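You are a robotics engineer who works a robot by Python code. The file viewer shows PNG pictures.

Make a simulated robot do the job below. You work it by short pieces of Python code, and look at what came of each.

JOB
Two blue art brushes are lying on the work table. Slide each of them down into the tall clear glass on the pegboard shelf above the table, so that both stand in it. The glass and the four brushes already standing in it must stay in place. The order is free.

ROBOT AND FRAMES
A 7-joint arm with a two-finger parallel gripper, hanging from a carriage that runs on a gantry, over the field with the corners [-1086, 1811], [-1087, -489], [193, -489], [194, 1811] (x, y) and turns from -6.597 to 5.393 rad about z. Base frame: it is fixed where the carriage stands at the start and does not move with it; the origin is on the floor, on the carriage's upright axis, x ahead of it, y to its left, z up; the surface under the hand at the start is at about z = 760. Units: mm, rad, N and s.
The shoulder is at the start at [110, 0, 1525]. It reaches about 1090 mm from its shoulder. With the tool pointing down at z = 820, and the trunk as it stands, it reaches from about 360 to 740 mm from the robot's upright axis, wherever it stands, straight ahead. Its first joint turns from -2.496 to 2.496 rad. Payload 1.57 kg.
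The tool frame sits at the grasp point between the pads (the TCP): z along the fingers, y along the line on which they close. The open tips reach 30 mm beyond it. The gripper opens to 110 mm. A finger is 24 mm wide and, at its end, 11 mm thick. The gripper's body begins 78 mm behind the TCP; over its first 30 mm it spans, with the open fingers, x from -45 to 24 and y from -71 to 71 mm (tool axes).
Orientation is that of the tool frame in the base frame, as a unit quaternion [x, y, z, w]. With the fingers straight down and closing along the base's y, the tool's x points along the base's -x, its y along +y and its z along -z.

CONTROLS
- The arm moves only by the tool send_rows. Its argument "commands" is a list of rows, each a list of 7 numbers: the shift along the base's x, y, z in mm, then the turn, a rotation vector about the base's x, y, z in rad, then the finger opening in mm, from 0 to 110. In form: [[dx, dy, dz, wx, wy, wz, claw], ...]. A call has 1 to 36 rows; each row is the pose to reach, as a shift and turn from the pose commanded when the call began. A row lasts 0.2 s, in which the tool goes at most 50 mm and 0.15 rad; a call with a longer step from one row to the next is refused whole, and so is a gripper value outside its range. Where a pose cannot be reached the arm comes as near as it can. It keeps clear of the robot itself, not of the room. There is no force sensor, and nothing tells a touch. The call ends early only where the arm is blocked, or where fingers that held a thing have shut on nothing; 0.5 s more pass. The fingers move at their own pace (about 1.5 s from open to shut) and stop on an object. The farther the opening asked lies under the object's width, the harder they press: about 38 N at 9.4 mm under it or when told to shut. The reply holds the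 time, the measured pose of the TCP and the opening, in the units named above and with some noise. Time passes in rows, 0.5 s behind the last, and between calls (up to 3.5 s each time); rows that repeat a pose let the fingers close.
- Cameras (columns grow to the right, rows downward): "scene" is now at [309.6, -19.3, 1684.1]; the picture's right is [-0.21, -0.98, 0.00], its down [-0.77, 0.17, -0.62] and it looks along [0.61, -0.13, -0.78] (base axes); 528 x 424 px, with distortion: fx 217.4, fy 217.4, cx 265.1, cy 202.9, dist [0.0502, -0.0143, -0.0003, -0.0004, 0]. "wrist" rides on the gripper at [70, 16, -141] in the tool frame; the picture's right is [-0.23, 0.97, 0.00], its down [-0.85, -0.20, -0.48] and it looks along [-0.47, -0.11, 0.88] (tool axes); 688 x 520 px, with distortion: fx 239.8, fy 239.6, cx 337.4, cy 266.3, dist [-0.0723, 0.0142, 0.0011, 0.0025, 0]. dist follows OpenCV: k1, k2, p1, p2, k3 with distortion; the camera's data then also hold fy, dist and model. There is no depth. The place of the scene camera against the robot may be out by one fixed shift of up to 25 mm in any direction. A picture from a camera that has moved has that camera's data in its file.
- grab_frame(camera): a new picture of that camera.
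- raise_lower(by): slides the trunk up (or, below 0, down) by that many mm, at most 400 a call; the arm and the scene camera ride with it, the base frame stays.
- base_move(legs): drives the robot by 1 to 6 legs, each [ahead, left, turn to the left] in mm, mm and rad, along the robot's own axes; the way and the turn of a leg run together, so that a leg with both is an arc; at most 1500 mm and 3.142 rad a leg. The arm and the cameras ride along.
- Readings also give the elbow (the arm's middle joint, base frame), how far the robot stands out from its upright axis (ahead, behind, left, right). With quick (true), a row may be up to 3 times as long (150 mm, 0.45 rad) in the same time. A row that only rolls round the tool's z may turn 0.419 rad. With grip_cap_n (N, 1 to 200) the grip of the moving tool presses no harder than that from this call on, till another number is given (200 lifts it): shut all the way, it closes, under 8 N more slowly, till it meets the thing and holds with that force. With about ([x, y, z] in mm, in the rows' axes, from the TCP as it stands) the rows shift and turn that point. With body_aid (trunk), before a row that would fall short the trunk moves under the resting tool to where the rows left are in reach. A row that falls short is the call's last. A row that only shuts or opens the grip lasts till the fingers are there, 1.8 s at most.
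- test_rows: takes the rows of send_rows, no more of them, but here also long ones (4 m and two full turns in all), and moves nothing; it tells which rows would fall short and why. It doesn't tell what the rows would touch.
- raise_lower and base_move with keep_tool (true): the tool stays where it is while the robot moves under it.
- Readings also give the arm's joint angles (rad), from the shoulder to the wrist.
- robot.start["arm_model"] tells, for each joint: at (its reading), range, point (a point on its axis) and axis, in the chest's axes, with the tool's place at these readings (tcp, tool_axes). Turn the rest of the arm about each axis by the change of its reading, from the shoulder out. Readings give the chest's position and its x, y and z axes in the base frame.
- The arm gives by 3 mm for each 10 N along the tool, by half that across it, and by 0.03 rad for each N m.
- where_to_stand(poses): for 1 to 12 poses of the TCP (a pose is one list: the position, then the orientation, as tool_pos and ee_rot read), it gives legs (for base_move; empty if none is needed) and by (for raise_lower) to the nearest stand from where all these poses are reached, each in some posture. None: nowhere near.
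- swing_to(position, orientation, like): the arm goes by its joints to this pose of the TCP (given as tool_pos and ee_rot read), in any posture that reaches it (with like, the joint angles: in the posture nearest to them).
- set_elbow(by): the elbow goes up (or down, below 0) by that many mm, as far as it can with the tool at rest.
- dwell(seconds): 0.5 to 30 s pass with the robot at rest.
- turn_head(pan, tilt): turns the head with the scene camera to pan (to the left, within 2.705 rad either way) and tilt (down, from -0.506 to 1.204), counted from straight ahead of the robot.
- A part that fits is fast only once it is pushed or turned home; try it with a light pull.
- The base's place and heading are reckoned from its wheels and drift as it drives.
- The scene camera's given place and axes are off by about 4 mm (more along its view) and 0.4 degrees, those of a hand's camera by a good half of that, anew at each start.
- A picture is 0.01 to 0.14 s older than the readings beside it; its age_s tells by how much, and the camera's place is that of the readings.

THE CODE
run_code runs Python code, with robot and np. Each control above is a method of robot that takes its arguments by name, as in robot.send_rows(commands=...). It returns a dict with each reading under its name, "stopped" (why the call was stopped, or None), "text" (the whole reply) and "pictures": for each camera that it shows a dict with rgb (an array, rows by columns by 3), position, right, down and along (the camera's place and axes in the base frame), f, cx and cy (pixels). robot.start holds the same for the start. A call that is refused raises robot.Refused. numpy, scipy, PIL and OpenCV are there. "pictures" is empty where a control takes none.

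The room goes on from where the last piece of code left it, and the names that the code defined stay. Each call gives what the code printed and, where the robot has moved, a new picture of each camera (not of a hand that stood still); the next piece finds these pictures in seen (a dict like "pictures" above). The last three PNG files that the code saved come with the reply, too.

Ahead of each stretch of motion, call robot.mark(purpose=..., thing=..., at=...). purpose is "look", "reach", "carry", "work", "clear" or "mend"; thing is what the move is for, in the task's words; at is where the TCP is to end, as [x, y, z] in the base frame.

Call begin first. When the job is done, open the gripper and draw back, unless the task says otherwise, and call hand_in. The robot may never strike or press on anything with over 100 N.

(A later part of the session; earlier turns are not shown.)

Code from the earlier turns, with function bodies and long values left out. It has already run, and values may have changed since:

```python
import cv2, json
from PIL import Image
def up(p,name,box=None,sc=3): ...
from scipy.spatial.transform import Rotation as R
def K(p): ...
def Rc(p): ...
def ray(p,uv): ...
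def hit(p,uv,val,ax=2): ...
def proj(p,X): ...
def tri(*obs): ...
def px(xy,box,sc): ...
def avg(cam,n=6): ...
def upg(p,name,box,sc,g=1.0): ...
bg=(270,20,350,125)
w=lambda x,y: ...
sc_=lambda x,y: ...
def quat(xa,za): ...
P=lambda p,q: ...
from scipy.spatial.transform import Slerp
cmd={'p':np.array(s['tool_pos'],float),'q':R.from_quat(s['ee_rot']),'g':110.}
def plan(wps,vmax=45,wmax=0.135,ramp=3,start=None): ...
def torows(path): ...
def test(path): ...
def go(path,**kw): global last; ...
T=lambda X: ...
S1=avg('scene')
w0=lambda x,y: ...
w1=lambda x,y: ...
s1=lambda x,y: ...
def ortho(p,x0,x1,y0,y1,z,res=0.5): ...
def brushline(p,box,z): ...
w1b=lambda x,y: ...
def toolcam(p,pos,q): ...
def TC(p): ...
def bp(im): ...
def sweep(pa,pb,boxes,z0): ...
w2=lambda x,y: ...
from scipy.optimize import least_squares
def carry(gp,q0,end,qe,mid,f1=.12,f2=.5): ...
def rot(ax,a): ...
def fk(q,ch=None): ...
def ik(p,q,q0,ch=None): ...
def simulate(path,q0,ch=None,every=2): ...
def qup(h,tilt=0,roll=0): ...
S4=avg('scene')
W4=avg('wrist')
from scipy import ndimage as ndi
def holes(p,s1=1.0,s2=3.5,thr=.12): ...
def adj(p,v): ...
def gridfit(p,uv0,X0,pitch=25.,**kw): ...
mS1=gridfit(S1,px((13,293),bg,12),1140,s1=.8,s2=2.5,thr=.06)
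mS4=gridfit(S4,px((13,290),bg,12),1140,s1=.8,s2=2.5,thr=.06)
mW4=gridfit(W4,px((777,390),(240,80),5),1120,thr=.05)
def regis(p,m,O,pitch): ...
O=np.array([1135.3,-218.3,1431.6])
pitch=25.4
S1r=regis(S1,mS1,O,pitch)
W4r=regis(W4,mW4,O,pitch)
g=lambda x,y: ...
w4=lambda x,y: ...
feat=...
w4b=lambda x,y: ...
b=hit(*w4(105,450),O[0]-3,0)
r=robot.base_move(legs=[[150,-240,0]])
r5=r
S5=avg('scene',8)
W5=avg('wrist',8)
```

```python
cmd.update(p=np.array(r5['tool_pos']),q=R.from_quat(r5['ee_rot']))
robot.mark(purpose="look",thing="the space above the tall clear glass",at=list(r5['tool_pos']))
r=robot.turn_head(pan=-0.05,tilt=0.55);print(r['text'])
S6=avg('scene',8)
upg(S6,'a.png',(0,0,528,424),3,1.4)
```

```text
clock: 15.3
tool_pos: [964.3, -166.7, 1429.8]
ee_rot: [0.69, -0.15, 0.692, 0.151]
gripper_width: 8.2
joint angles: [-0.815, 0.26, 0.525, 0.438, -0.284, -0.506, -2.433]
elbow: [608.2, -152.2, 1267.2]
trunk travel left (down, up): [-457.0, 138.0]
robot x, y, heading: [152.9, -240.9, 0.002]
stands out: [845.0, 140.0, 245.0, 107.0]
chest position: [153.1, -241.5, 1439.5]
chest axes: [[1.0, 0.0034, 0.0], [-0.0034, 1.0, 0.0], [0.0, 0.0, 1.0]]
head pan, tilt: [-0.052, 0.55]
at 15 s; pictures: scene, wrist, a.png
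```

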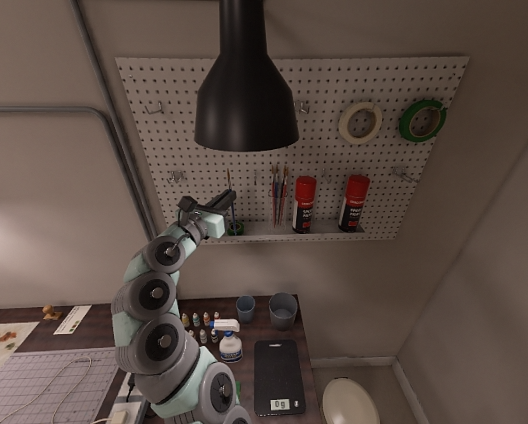

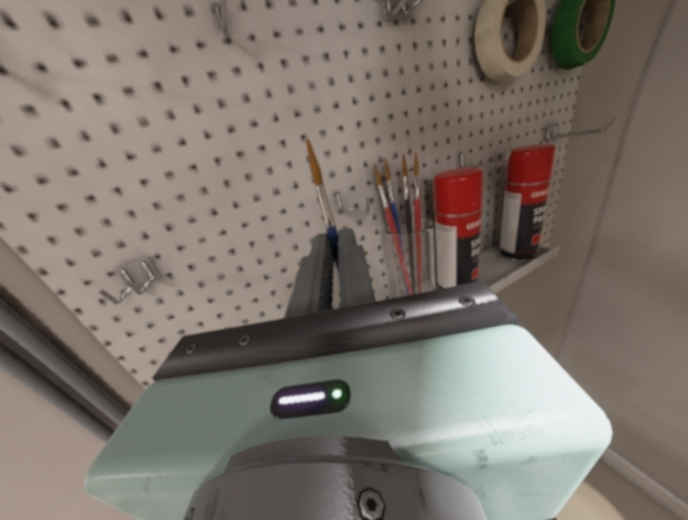

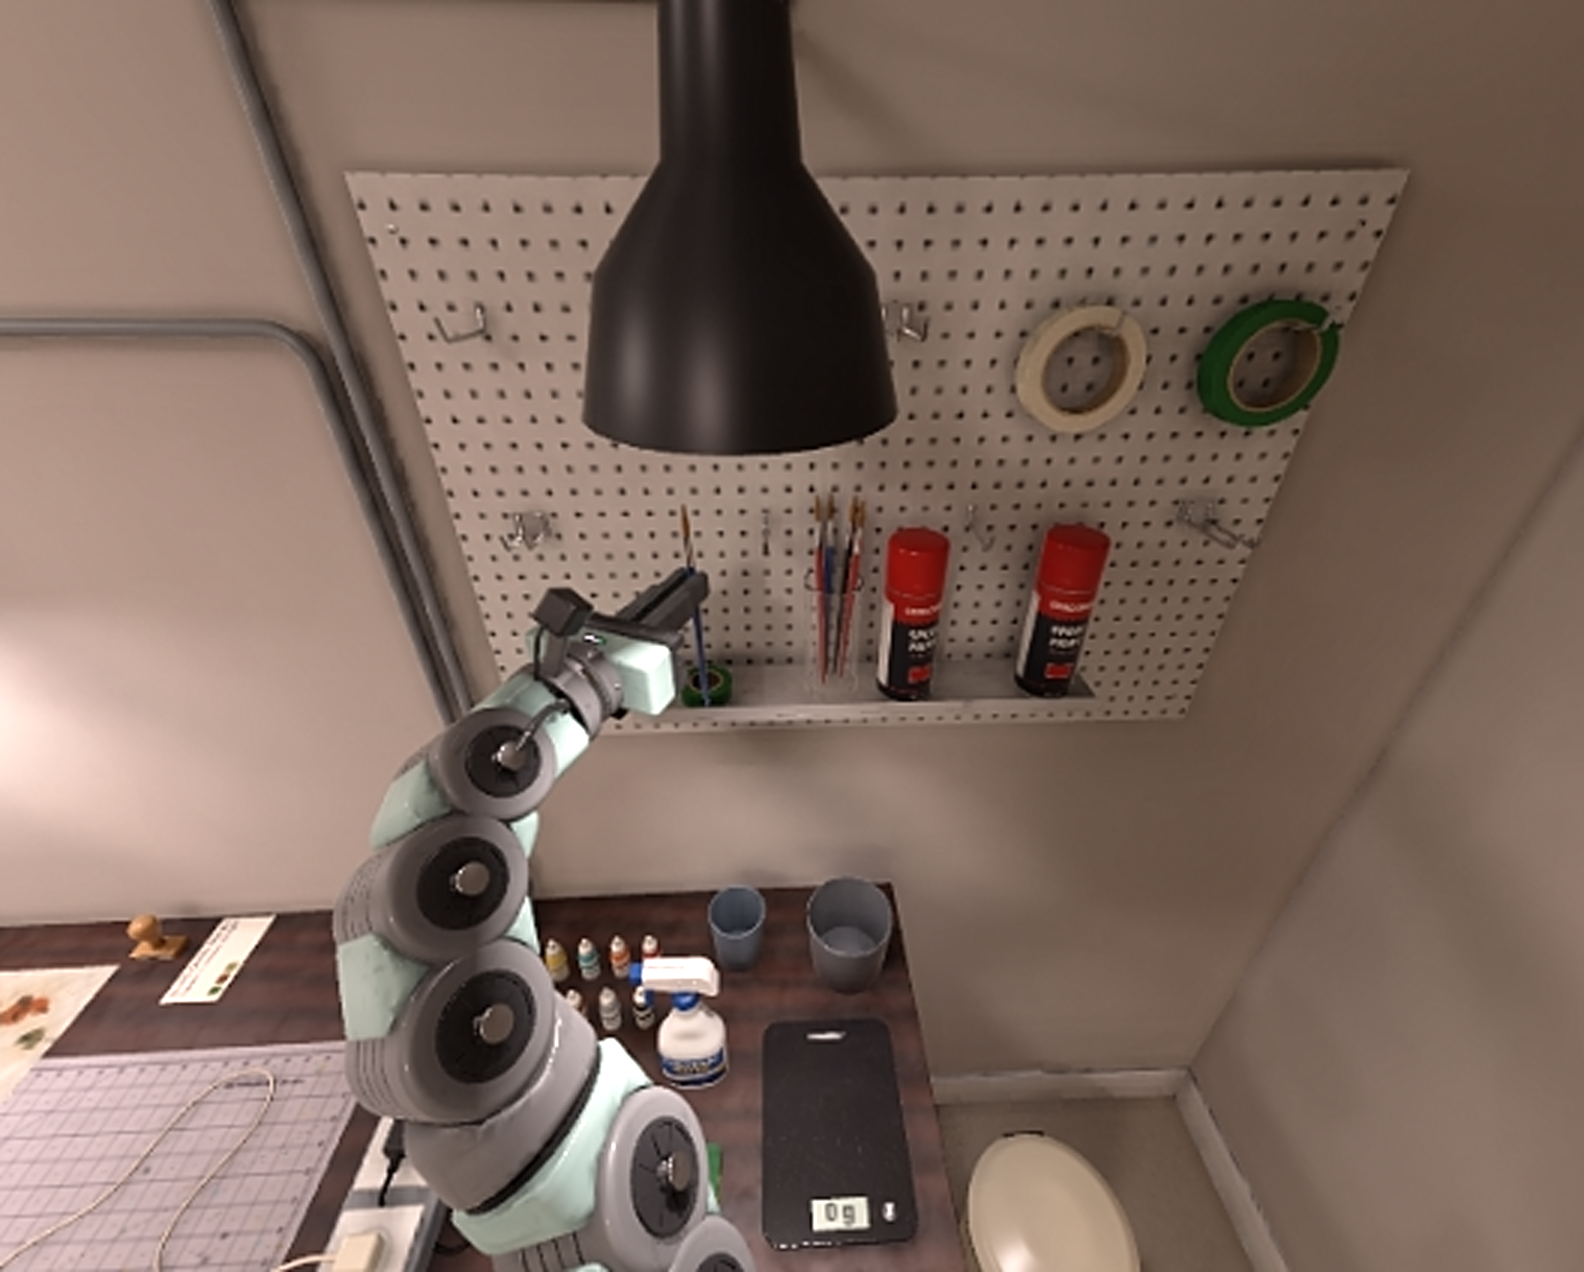

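```python
W6=avg('wrist',8);r6=r
mS5=gridfit(S5,px((719,417),(80,0),6),1156,pitch=25.4,s1=.9,s2=2.8,thr=.06)
mW5=gridfit(W5,px((175,542),(290,110),6),1135,pitch=25.4,s1=1.5,s2=5,thr=.06)
S5r=regis(S5,mS5,O,pitch)
v=np.r_[S5r['position']-S5['position'],(R.from_matrix(Rc(S5r))*R.from_matrix(Rc(S5)).inv()).as_rotvec()]
mS6=gridfit(S6,proj(adj(S6,v),O)[0],1156,pitch=25.4,s1=.8,s2=2.5,thr=.06)
S6r=regis(S6,mS6,O,pitch);W5r=regis(W5,mW5,O,pitch)
print(S5['position'],S6['position'],S5r['position'],S6r['position'],W5['position'],W6['position'])
upg(S6,'a.png',(185,110,310,165),12,2)
upg(S5,'b.png',(100,0,230,20),12,2)
upg(S1,'c.png',(200,0,460,25),6,2)
```

```text
n 386 rms 0.19 O [1156.    -220.025 1431.77 ] v [-0.225 -4.577  3.064] [0.215 0.201 0.287]
n 287 rms 0.34 O [1135.    -216.379 1435.168] v [-1.575  3.108  0.818] [0.036 0.098 0.009]
reg [-20.899  -2.907   2.966] [0.216 0.207 0.291]
n 506 rms 0.18 O [1156.    -218.493 1437.149] v [-1.899 -4.284  2.026] [0.081 0.045 0.321]
reg [-22.599  -4.124  -3.507] [0.082 0.046 0.324]
reg [-1.274  1.187 -2.741] [0.036 0.099 0.009]
[ 463.2 -259.6 1683.4] [ 485.4 -245.7 1719.6] [ 442.301 -262.507 1686.366] [ 462.801 -249.824 1716.093] [ 831.  -123.4 1499.1] [ 830.5 -121.4 1498.8]
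at 15 s; pictures: a.png, b.png, c.png
```

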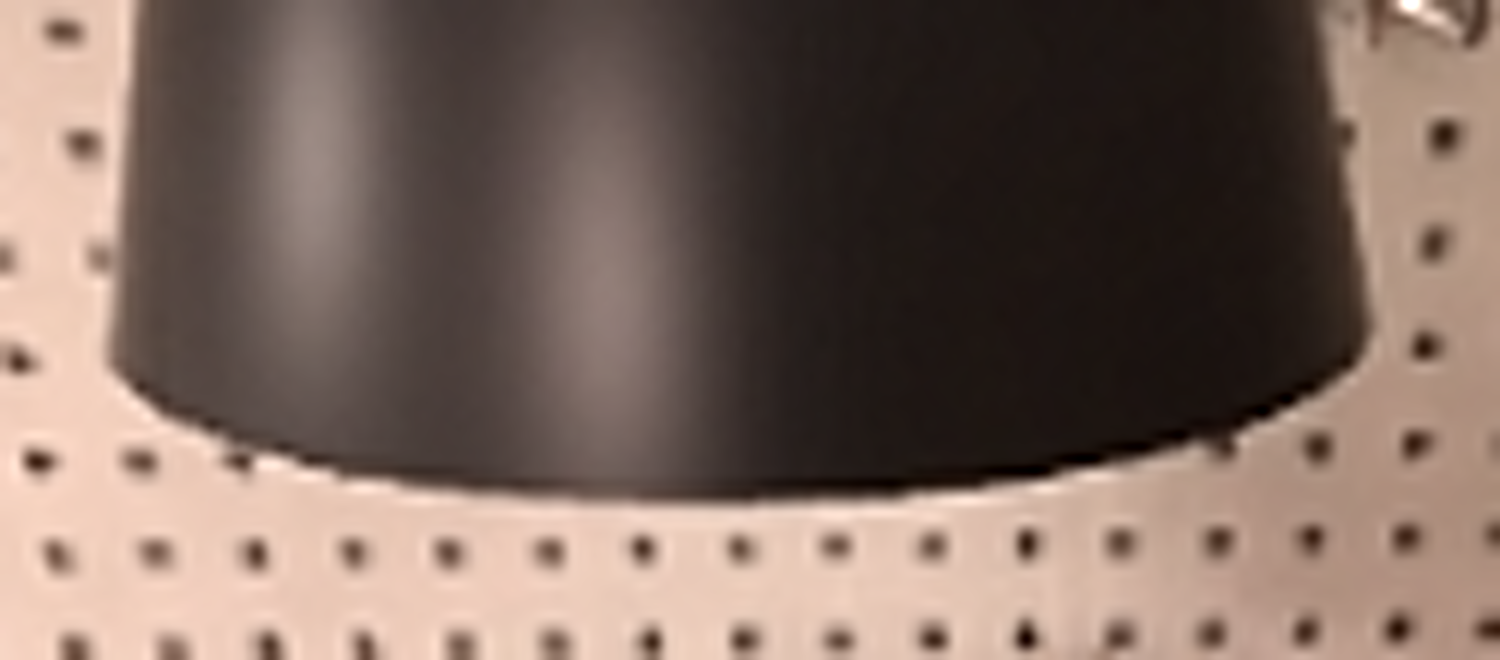

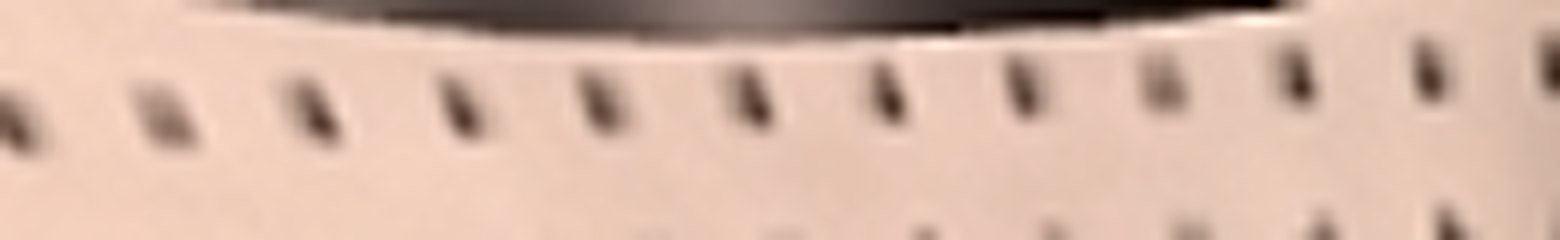

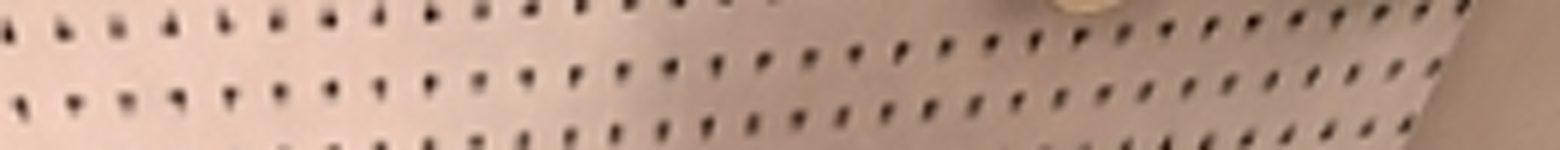

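```python
def edgepts(p,xs,y0,y1):
    g_=p['rgbf'].mean(2);out=[]
    for x in xs:
        col=g_[y0:y1,x];d=np.diff(col);k=int(np.argmax(d))
        if 0<k<len(d)-1 and d[k]>20:
            o=(d[k-1]-d[k+1])/(2*(d[k-1]-2*d[k]+d[k+1]));out.append((x,y0+k+.5+o))
    return out
e6=edgepts(S6,range(197,297,2),134,155);e5=edgepts(S5,range(135,196,2),0,6)
def circ(c,r_,n=720):
    a=np.linspace(0,2*np.pi,n);return np.array(c)+np.c_[r_*np.cos(a),r_*np.sin(a),0*a]
def fitlamp(A,B):
    def f(v):
        out=[]
        for p,e in((A,e6),(B,e5)):
            a=np.linspace(np.pi*.6,np.pi*1.4,200);uv=proj(p,v[:3]+np.c_[v[3]*np.cos(a),v[3]*np.sin(a),0*a]);e=np.array(e)
            out.append(np.interp(e[:,0],uv[:,0],uv[:,1])-e[:,1])
        return np.concatenate(out)
    r=least_squares(f,[790,-240,1620,80],loss='soft_l1',f_scale=.3);print(r.x,np.sqrt(np.mean(r.fun**2)));return r.x
lamp=fitlamp(S6r,S5r)
vv=np.r_[-21.5,-3,0,np.radians([.15,.12,.3])]
fitlamp(adj(S6,vv),adj(S5,vv))
for X in (750,800,850,900): print(X,hit(S6r,px((110,362),(185,110),12),X,0),hit(S6r,px((1372,335),(185,110),12),X,0))
# hand camera housing extent
upg(S6,'a.png',(160,160,260,250),12,1.5)
upg(S5,'b.png',(105,50,215,160),11,1.5)
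upg(W6,'c.png',(370,140,460,305),9,1.5)
```

```text
[ 740.139 -238.988 1645.761   63.641] 0.3550677378120857
[ 791.712 -236.012 1636.171   75.376] 0.3577184729478822
750 [ 750.    -169.99  1637.799] [ 750.    -306.379 1639.26 ]
800 [ 800.    -156.091 1624.168] [ 800.    -316.224 1625.883]
850 [ 850.    -142.192 1610.538] [ 850.    -326.07  1612.507]
900 [ 900.    -128.293 1596.907] [ 900.    -335.916 1599.131]
at 15 s; pictures: a.png, b.png, c.png
```

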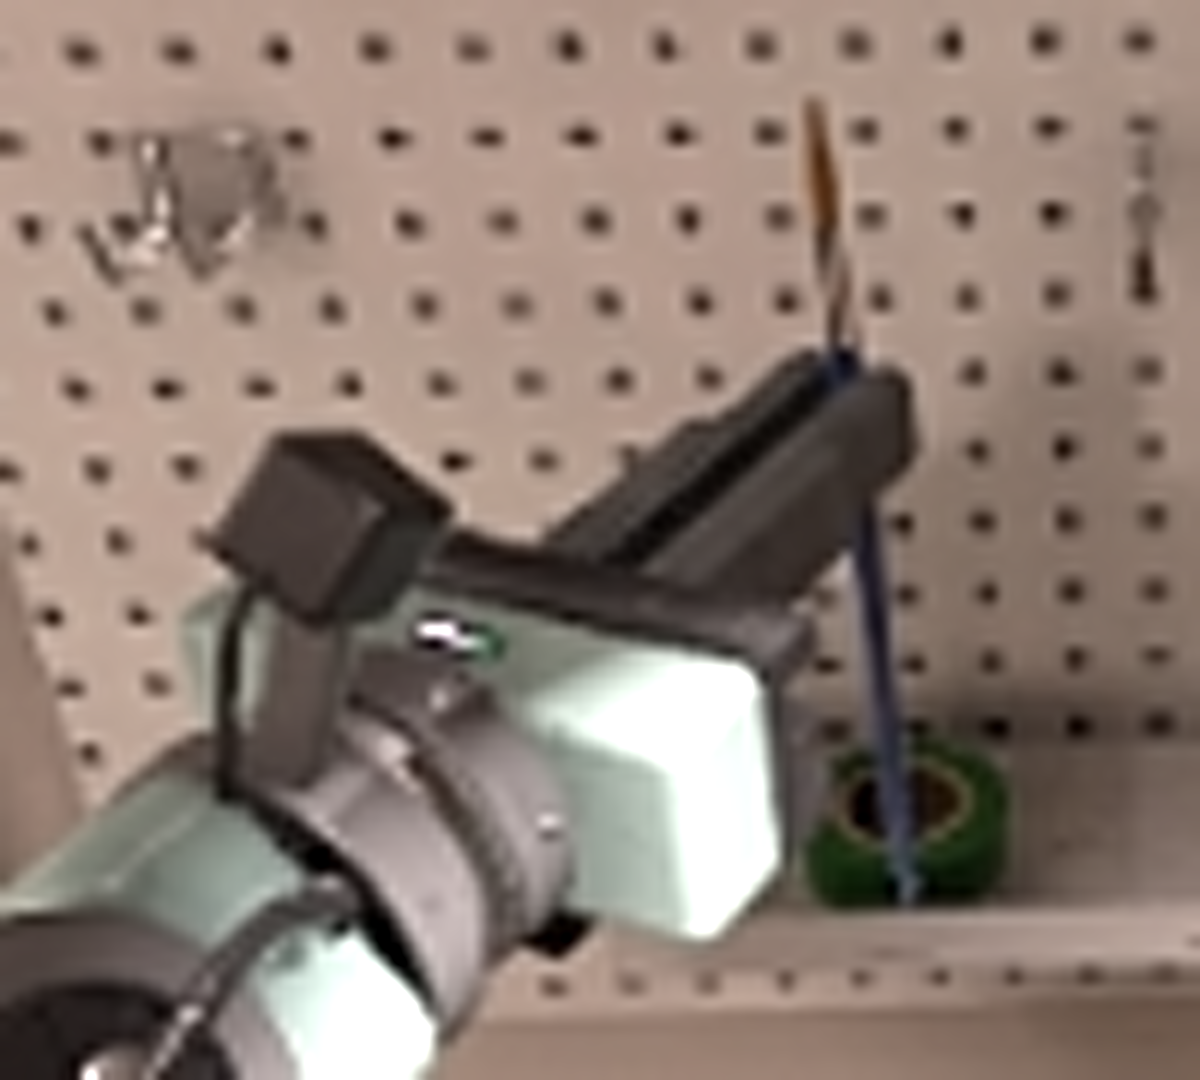

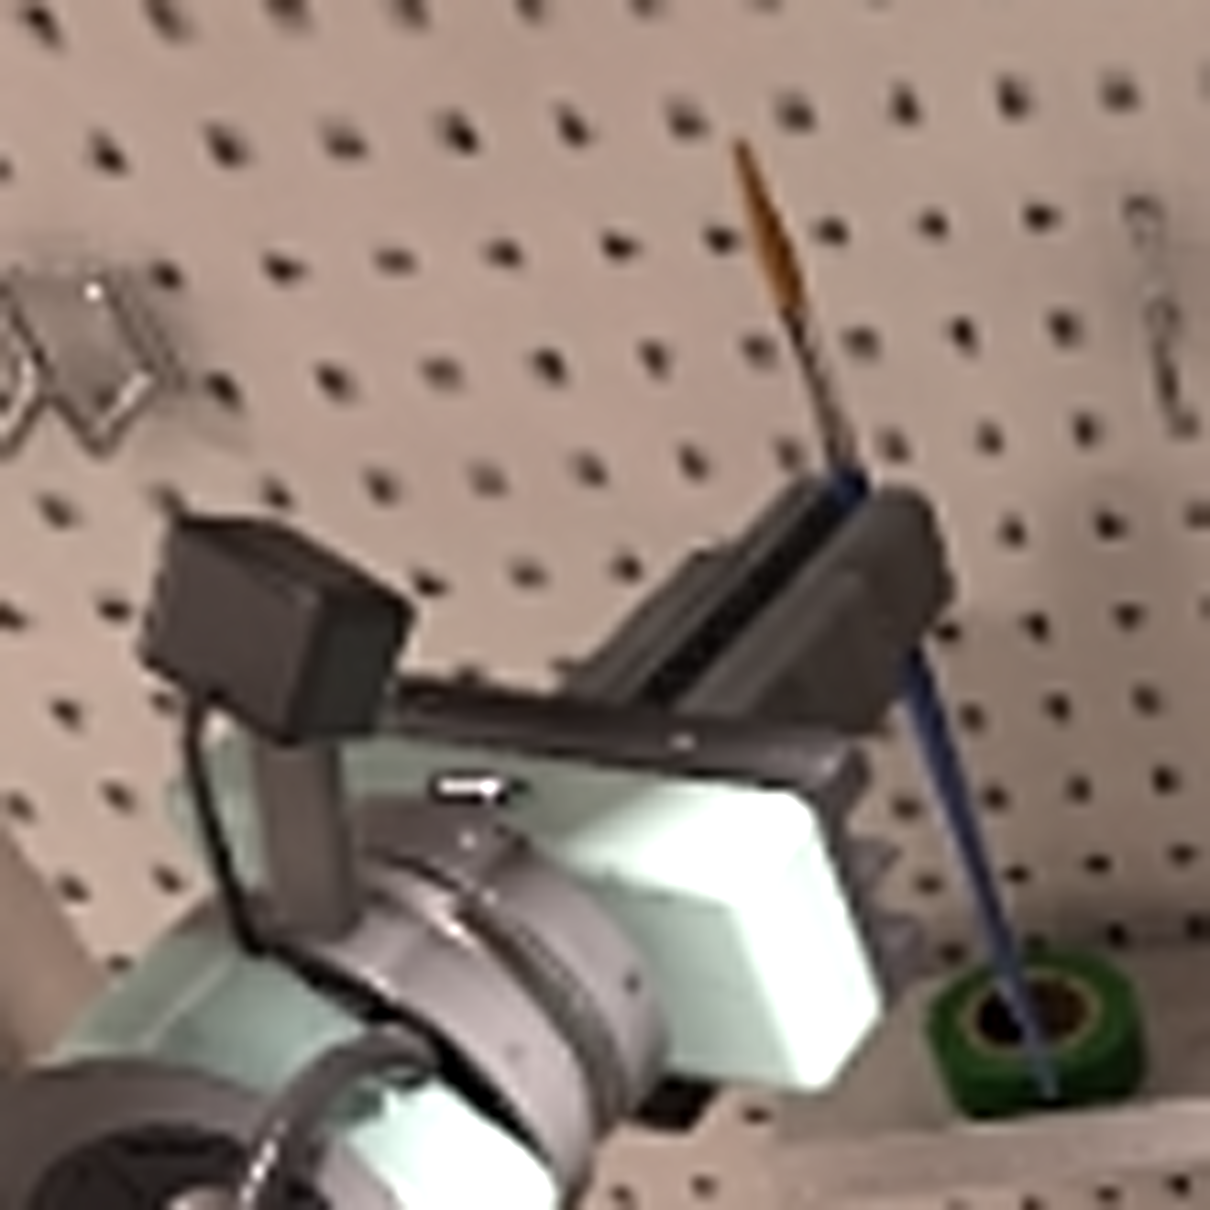

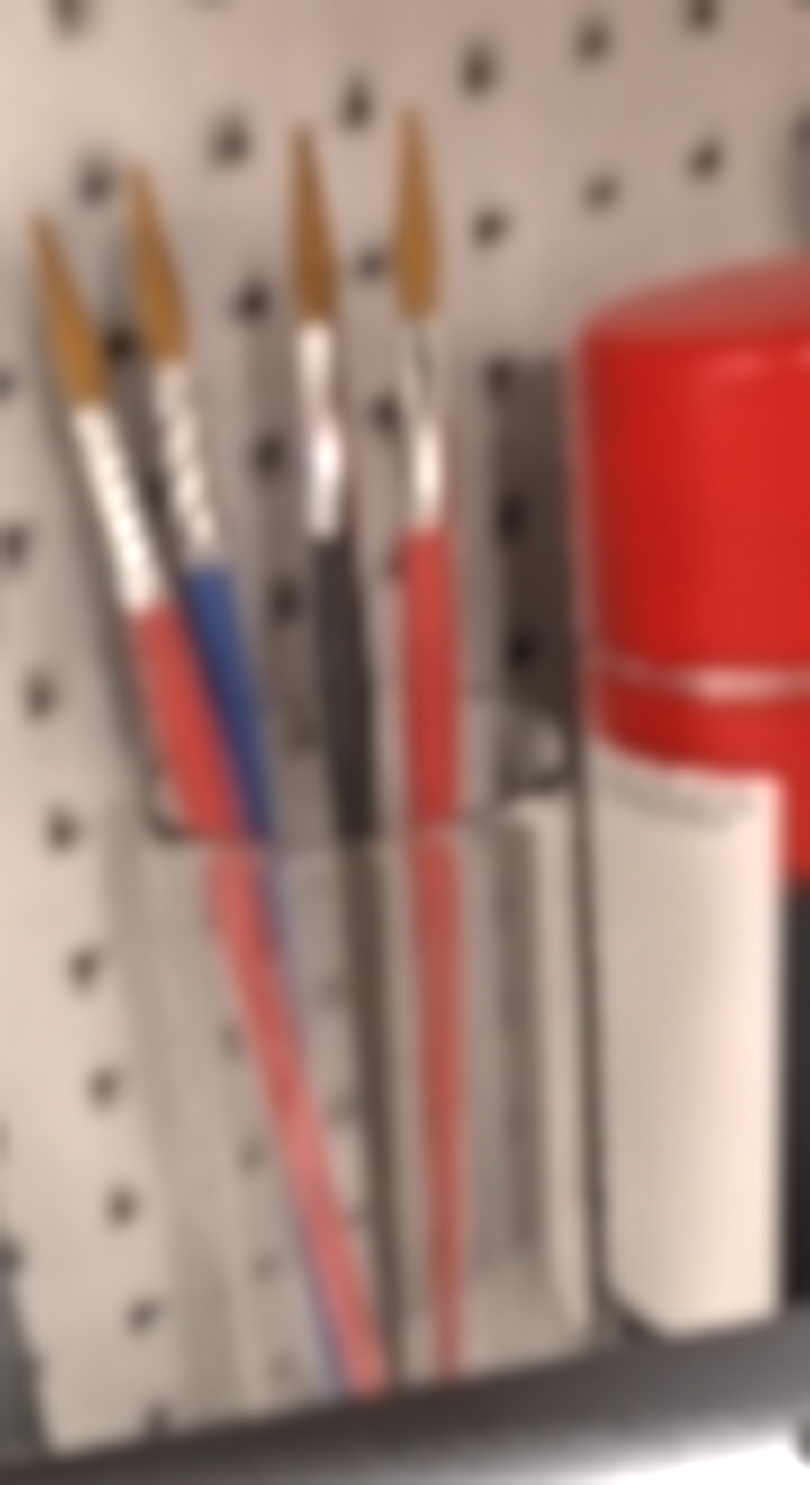

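```python
mW6=gridfit(W6,px((175,542),(290,110),6),1135,pitch=25.4,s1=1.5,s2=5,thr=.06);W6r=regis(W6,mW6,O,pitch)
upg(S5,'a.png',(215,50,265,150),13,1.7)
upg(S6,'b.png',(255,158,303,238),16,1.7)
upg(W6,'c.png',(290,125,370,285),8,1.5)
```

```text
n 289 rms 0.34 O [1135.    -214.691 1435.265] v [-1.522  3.64   1.125] [ 0.077  0.157 -0.014]
reg [-1.221  0.032 -2.528] [ 0.077  0.159 -0.014]
at 15 s; pictures: a.png, b.png, c.png
```

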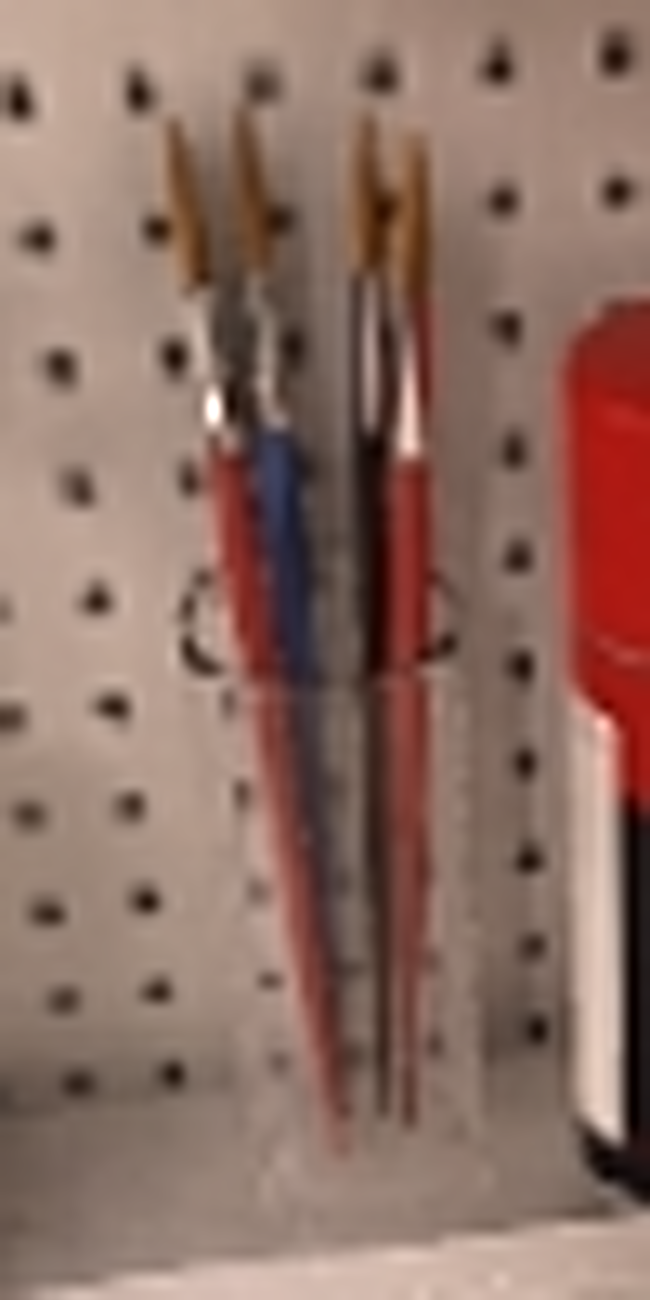

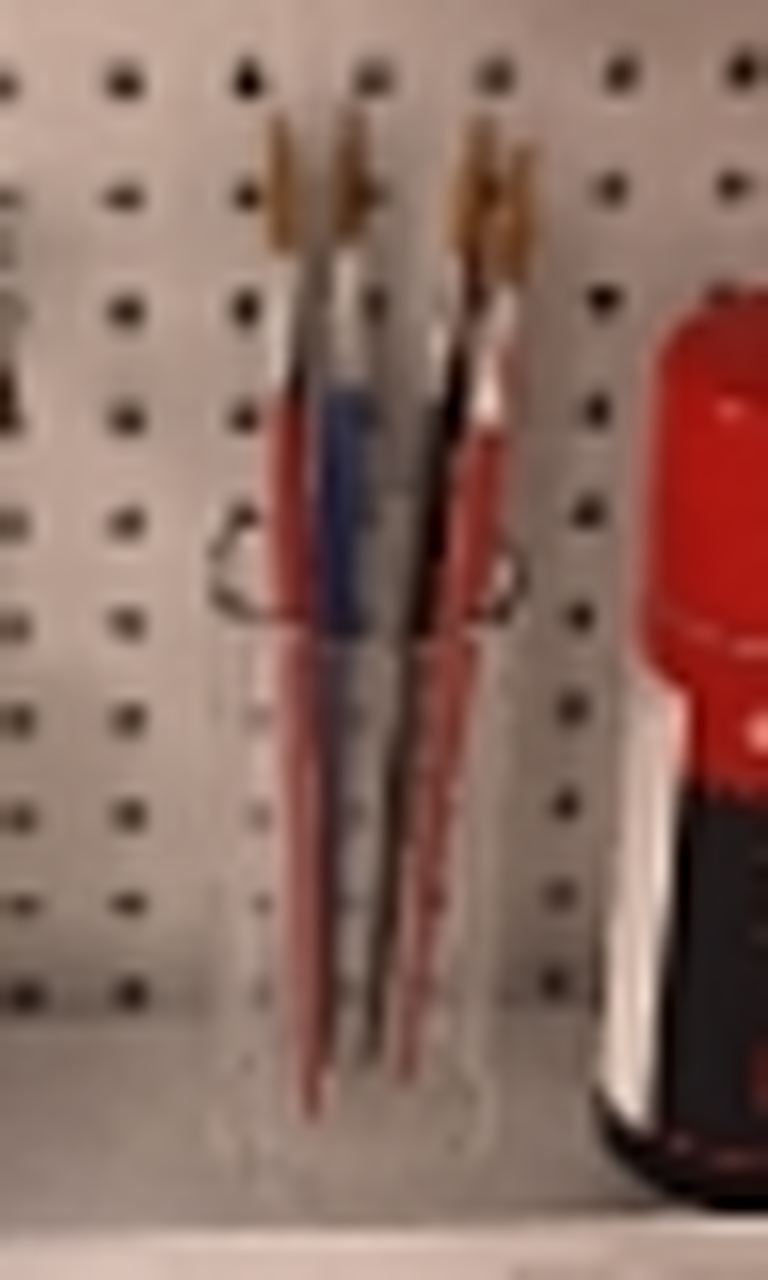

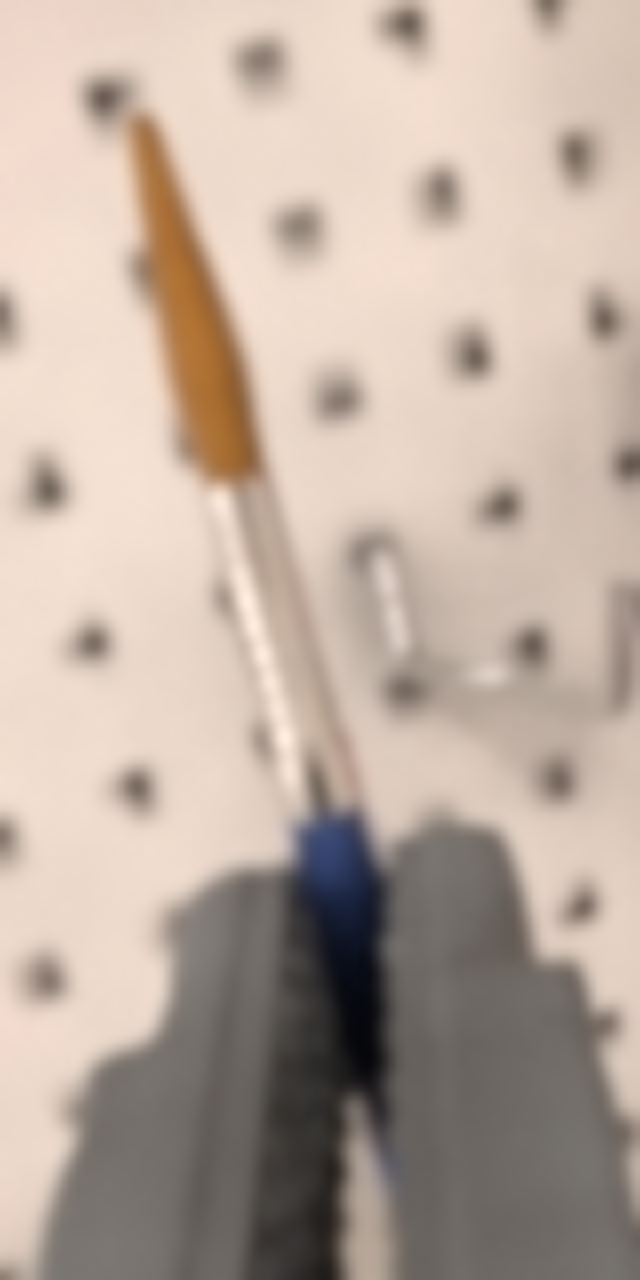

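```python
s5=lambda x,y:(S5r,px((x,y),(215,50),13));s6=lambda x,y:(S6r,px((x,y),(255,158),16));w6=lambda x,y:(W6r,px((x,y),(370,140),9))
obs={'tip1':[s5(172,115),s6(280,110),w6(35,212)],'tip2':[s5(243,103),s6(352,105),w6(135,160)],'tip3':[s5(368,112),s6(484,115),w6(302,120)],'tip4':[s5(417,130),s6(526,140),w6(410,108)],
'fer1':[s5(228,452),s6(290,400),w6(150,607),g(317,448),w4(350,448)],'fer2':[s5(276,432),s6(343,388),w6(208,567),g(355,432),w4(383,420)],'fer3':[s5(372,437),w6(333,535),g(435,437),w4(460,408)],'fer4':[s5(410,458),s6(485,428),w6(427,528),g(472,450),w4(522,405)],
'end1':[s5(345,1160),s6(313,1125),g(308,1055),w4(490,1068)],'end2':[s6(328,1070),w4(440,1050)],'end3':[s5(385,1122),s6(370,1068),g(338,1010)],'end4':[s5(409,1132),s6(403,1088),g(362,1035),w4(505,1030)]}
F3={}
for n,o in obs.items(): F3[n],e=tri(*o);print(n,F3[n],e)
rimobs=[s5(186,630),s5(200,665),s5(195,590),s5(265,680),s5(305,684),s5(372,678),s5(405,670),s5(445,648),s5(455,615),s5(440,585),
 s6(217,575),s6(232,607),s6(230,533),s6(295,628),s6(340,637),s6(415,637),s6(460,628),s6(505,610),s6(524,578),
 w6(165,828),w6(225,840),w6(355,840),w6(435,825),w6(520,797),w6(560,778),g(270,595),g(315,614),g(400,622),g(440,620),g(485,603)]
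def f(v):
    C=circ(v[:3],v[3]);return [np.linalg.norm(proj(p,C)-uv,axis=1).min() for p,uv in rimobs]
rr=least_squares(f,[1085,-316,1369,32],diff_step=None,x_scale=1,jac='3-point');rim=rr.x;print('rim',rim,np.round(rr.fun,1))
s5b=lambda x,y:(S5r,px((x,y),(105,50),11));s6b=lambda x,y:(S6r,px((x,y),(160,160),12));w6b=lambda x,y:(W6r,px((x,y),(290,125),8))
tp=(np.array(r5['tool_pos'])+r6['tool_pos'])/2;tq=R.from_quat([r5['ee_rot'],r6['ee_rot']]).mean()
for n,o in {'tip':[s5b(739,138),s6b(812,97),w6b(140,110)],'br':[s5b(793,320),s6b(828,235),w6b(233,480)],'fer':[s5b(846,468),s6b(843,350),w6b(331,818)]}.items():
    X,e=tri(*o);print(n,X,e,tq.inv().apply(X-tp))
print('hook',tri(s6b(1145,300),w6b(615,712)),tri(s6b(1143,255),w6b(630,585)))
for o in (s5b(1052,1100),s6b(910,905)):
    oo,dd=ray(*o);oo=tq.inv().apply(oo-tp);dd=tq.inv().apply(dd)
    print([oo+dd*(z-oo[2])/dd[2] for z in (20,26,32)])
def overlay(p,box,sc,curves,g_=1.6):
    a=cv2.resize(np.ascontiguousarray(p['rgbf'].astype(np.float32)[box[1]:box[3],box[0]:box[2]]),None,fx=sc,fy=sc,interpolation=cv2.INTER_CUBIC);a=np.clip(a*g_,0,255).astype(np.uint8)
    for C in curves:
        for u in (proj(p,C)-box[:2]+.5)*sc-.5: cv2.circle(a,(int(u[0]),int(u[1])),2,(0,255,0),-1)
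    return a
cs=[circ(rim[:3],rim[3],30),circ([rim[0],rim[1],1229],rim[3],30)]
Image.fromarray(np.hstack([overlay(S5r,(215,50,265,150),10,cs),overlay(W4r,(420,140,475,240),10,cs),overlay(W6r,(375,180,445,280),10,cs)])).save('a.png')
```

```text
tip1 [1121.731 -299.866 1456.663] [0.4, 0.7, 0.3]
tip2 [1114.951 -313.861 1460.294] [0.5, 0.9, 0.7]
tip3 [1108.329 -338.992 1459.884] [0.3, 0.5, 0.8]
tip4 [1094.277 -346.416 1460.071] [0.8, 0.8, 0.1]
fer1 [1109.512 -301.918 1397.691] [0.9, 0.3, 0.4, 0.5, 1.1]
fer2 [1108.605 -312.654 1401.195] [1.0, 0.8, 0.6, 0.6, 1.9]
fer3 [1104.587 -334.056 1400.022] [0.6, 0.6, 0.7, 1.1]
fer4 [1090.874 -340.444 1400.238] [0.2, 0.8, 0.4, 0.4, 0.2]
end1 [1074.87  -307.715 1237.02 ] [1.1, 1.4, 1.6, 0.2]
end2 [1096.699 -312.516 1234.401] [0.5, 0.5]
end3 [1082.38  -319.967 1245.135] [2.9, 0.6, 3.2]
end4 [1086.952 -328.201 1236.276] [1.7, 0.7, 1.0, 1.8]
rim [1083.546 -316.549 1372.614   31.599] [0.6 0.4 0.3 0.3 0.2 0.1 0.1 0.3 0.3 0.5 0.1 0.3 0.1 0.2 0.2 0.2 0.1 0.2
 0.1 0.6 0.1 0.3 0.4 0.1 0.7 0.7 0.1 0.5 0.2 0. ]
tip [ 991.28  -175.233 1501.022] [0.6, 0.6, 0.0] [71.096 -2.873 28.196]
br [ 989.167 -175.22  1470.481] [0.4, 1.2, 1.5] [40.563 -2.043 26.128]
fer [ 991.922 -176.248 1439.713] [0.7, 0.5, 0.2] [ 9.783 -2.288 28.92 ]
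hook (array([1061.295, -243.952, 1415.441]), [0.1, 0.1]) (array([1049.846, -243.698, 1434.34 ]), [0.6, 0.6])
[array([-145.305,    7.06 ,   20.   ]), array([-150.637,    3.128,   26.   ]), array([-155.968,   -0.805,   32.   ])]
[array([-143.88 ,    6.275,   20.   ]), array([-149.76 ,    2.483,   26.   ]), array([-155.64 ,   -1.308,   32.   ])]
at 15 s; pictures: a.png
```

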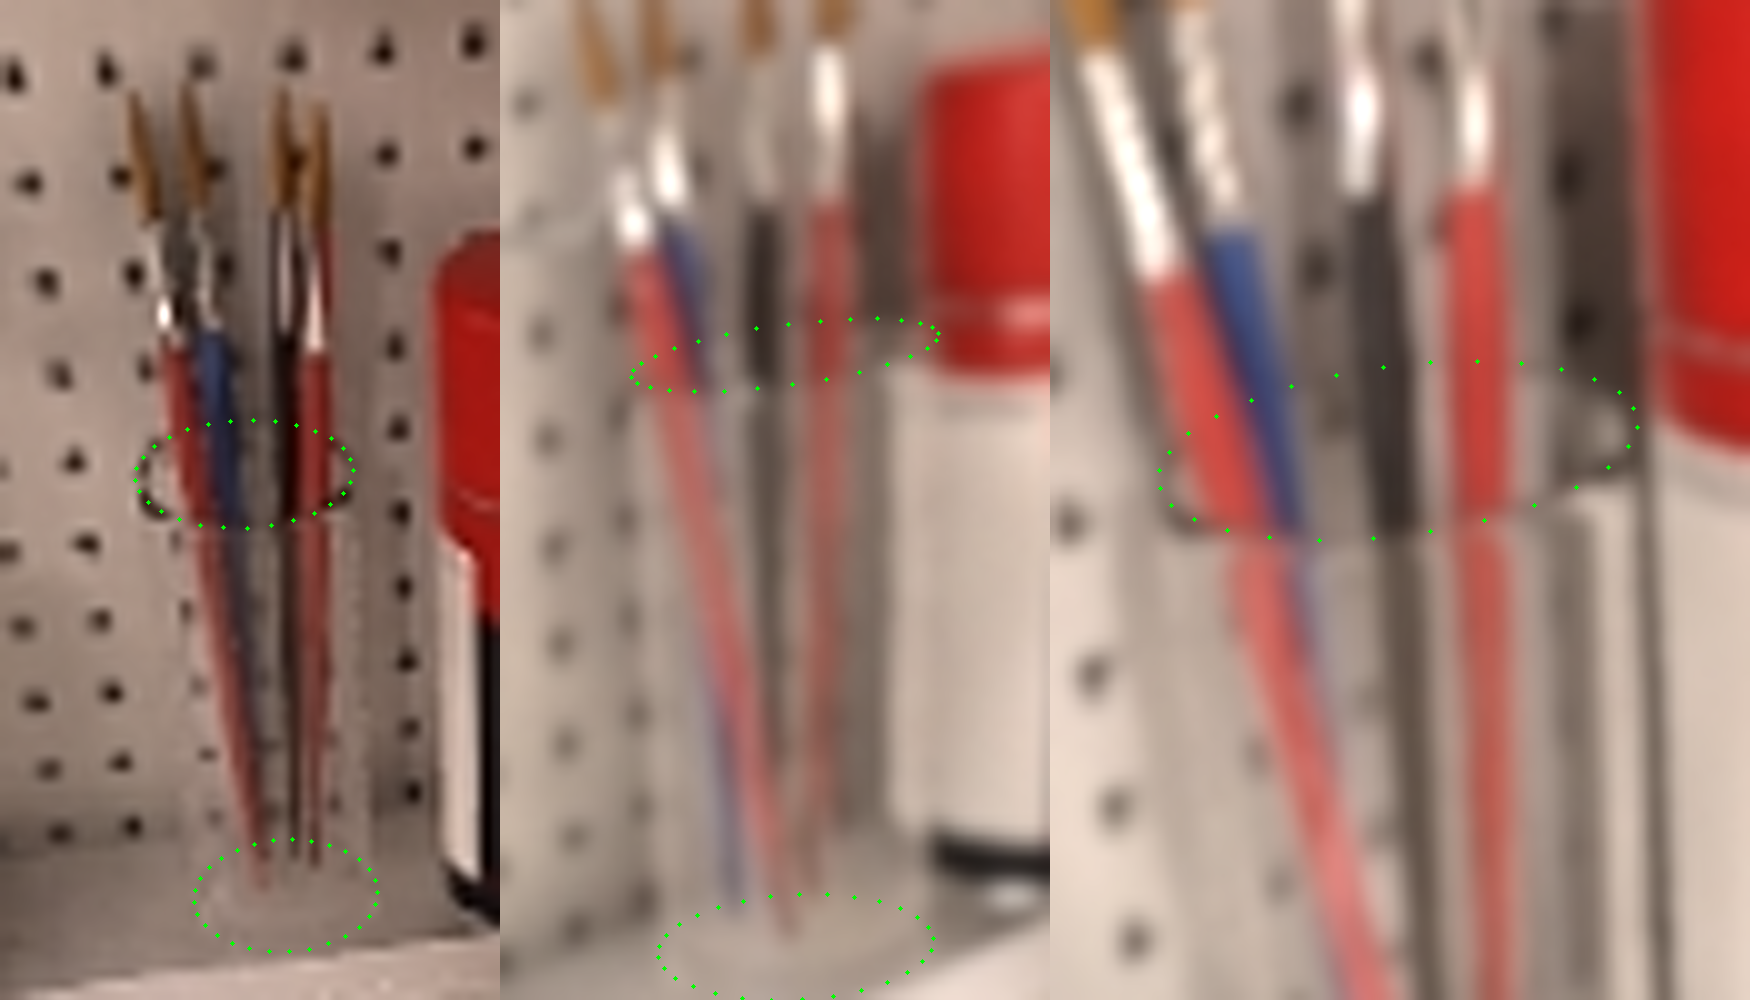

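```python
endT=np.array([-151.5,2.2,27.3]);tipT=np.array([71,-2.9,27.5])
def pose_for(endpt,updir,h,endT,tipT):
    q=qup(h);a=q.apply(tipT-endT);a/=np.linalg.norm(a);b=np.array(updir,float);b/=np.linalg.norm(b)
    ax=np.cross(a,b);q=R.from_rotvec(ax/np.linalg.norm(ax)*np.arcsin(np.linalg.norm(ax)))*q
    return np.array(endpt)-q.apply(endT),q
botA=np.array([1068,-321,1236.]);rimA=np.array([1072,-306,1372.6]);uA=(rimA-botA)/np.linalg.norm(rimA-botA)
on=lambda b,u,z:b+u*(z-b[2])/u[2]
pre,qI=pose_for(on(botA,uA,1388),uA,-25,endT,tipT);fin,_=pose_for(on(botA,uA,1245),uA,-25,endT,tipT)
w1_,_=pose_for([1020,-270,1345],uA,-25,endT,tipT);w2_,_=pose_for([1040,-297,1388],uA,-25,endT,tipT)
print(w1_,w2_,pre,fin)
sl=Slerp([0,1],R.concatenate([cmd['q'],qI]))
path=plan([(w1_,sl(.75),0),(w2_,qI,0),(pre,qI,0)],vmax=28)
for p,q,_ in path: print(p.round(),'end',(p+q.apply(endT)).round(),'tip',(p+q.apply(tipT)).round(),'cam',(p+q.apply([97,18,-165])).round())
ch=np.array([153.4,-241.2,1439.7])
qq=simulate(path,r5['joint angles'],ch,4);print(fk(qq,ch)[2].round()[8:])
test(path+plan([(fin,qI,0)],start=dict(p=pre,q=qI,g=0)));
```

```text
[ 998.996 -243.058 1495.118] [1018.996 -270.058 1538.118] [1051.447 -277.367 1538.118] [1047.259 -293.07  1395.118]
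[ 967. -173. 1434.] end [ 992. -187. 1283.] tip [ 993. -181. 1505.] cam [ 809. -120. 1530.]
[ 972. -186. 1442.] end [ 996. -202. 1291.] tip [ 998. -193. 1514.] cam [ 814. -132. 1538.]
[ 980. -205. 1456.] end [1003. -223. 1305.] tip [1006. -211. 1528.] cam [ 822. -149. 1552.]
[ 988. -222. 1472.] end [1010. -242. 1321.] tip [1014. -227. 1543.] cam [ 831. -165. 1568.]
[ 996. -238. 1489.] end [1018. -261. 1338.] tip [1023. -242. 1560.] cam [ 840. -179. 1584.]
[1003. -251. 1508.] end [1025. -276. 1357.] tip [1031. -255. 1579.] cam [ 848. -191. 1603.]
[1010. -262. 1529.] end [1032. -288. 1378.] tip [1038. -266. 1600.] cam [ 855. -201. 1624.]
[1027. -273. 1538.] end [1048. -300. 1388.] tip [1055. -276. 1609.] cam [ 872. -211. 1633.]
[1043. -276. 1538.] end [1064. -303. 1388.] tip [1071. -279. 1609.] cam [ 888. -215. 1633.]
[1051. -277. 1538.] end [1072. -304. 1388.] tip [1079. -280. 1609.] cam [ 896. -216. 1633.]
1 [ 967. -173. 1434.] [-0.783  0.266  0.5    0.441 -0.303 -0.5   -2.465] 0.0
5 [ 996. -238. 1489.] [-0.638  0.325  0.451  0.421 -0.247 -0.465 -2.692] 0.0
9 [1043. -276. 1538.] [-0.586  0.41   0.38   0.342 -0.311 -0.395 -2.874] 0.0
10 [1051. -277. 1538.] [-0.579  0.418  0.366  0.33  -0.335 -0.383 -2.876] 0.0
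[[ 625. -175. 1315.]
 [ 673. -172. 1358.]
 [ 705. -164. 1414.]
 [ 734. -156. 1466.]
 [ 782. -162. 1509.]
 [ 840. -179. 1533.]
 [ 895. -205. 1535.]
 [1051. -277. 1538.]]
16 rows: every row is in reach
at 15 s; pictures: scene, wrist
```

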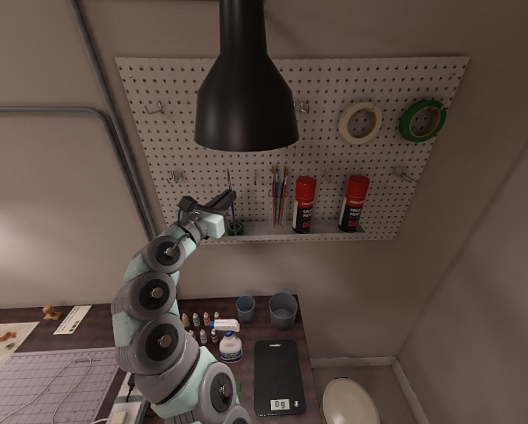

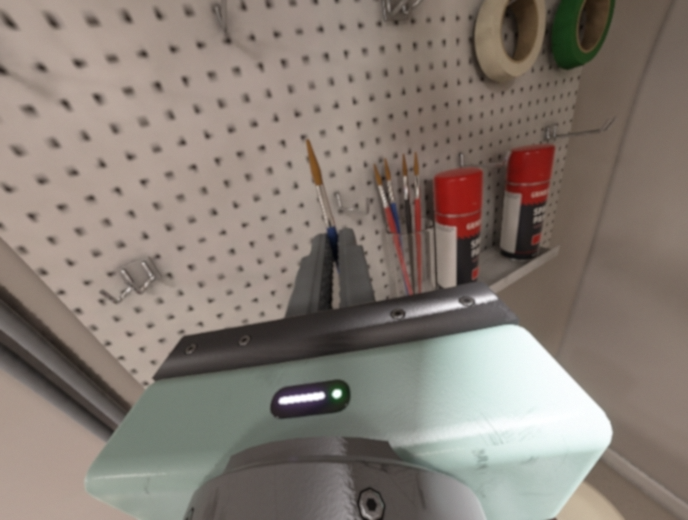

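```python
cmd.update(p=tp,q=tq)
h=-27
pre,qI=pose_for(on(botA,uA,1388),uA,h,endT,tipT)
w1_,_=pose_for([1022,-274,1345],uA,h,endT,tipT);w2_,_=pose_for([1038,-297,1388],uA,h,endT,tipT)
sl=Slerp([0,1],R.concatenate([cmd['q'],qI]))
path=plan([(w1_,sl(.75),0),(w2_,qI,0),(pre,qI,0)],vmax=24,ramp=4)
t=test(path)
if 'every row' in t['text']:
    robot.mark(purpose="carry",thing="the first blue art brush, to the tall clear glass",at=pre.tolist())
    r7=go(path)
    S7=avg('scene',8);W7=avg('wrist',8)
    upg(S7,'a.png',(200,90,330,245),8,1.6)
    upg(W7,'b.png',(200,100,500,360),4,1.4)
```

```text
12 rows: every row is in reach
clock: 18.2
tool_pos: [1052.4, -275.8, 1537.5]
ee_rot: [0.686, -0.134, 0.687, 0.196]
gripper_width: 8.2
joint angles: [-0.78, 0.438, 0.485, 0.278, -0.349, -0.344, -2.827]
elbow: [663.5, -153.7, 1371.3]
joints allow a turn about the tool's z of: [5.934, -0.175]
trunk travel left (down, up): [-457.0, 138.0]
robot x, y, heading: [152.9, -240.9, 0.002]
stands out: [933.0, 140.0, 190.0, 107.0]
chest position: [153.0, -241.5, 1439.8]
chest axes: [[1.0, 0.0034, -0.0001], [-0.0034, 1.0, 0.0], [0.0001, 0.0, 1.0]]
head pan, tilt: [-0.052, 0.55]
err [ 0.576  0.694 -0.511] [ 0.004  0.001 -0.001]
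at 18 s; pictures: scene, wrist, a.png, b.png
```

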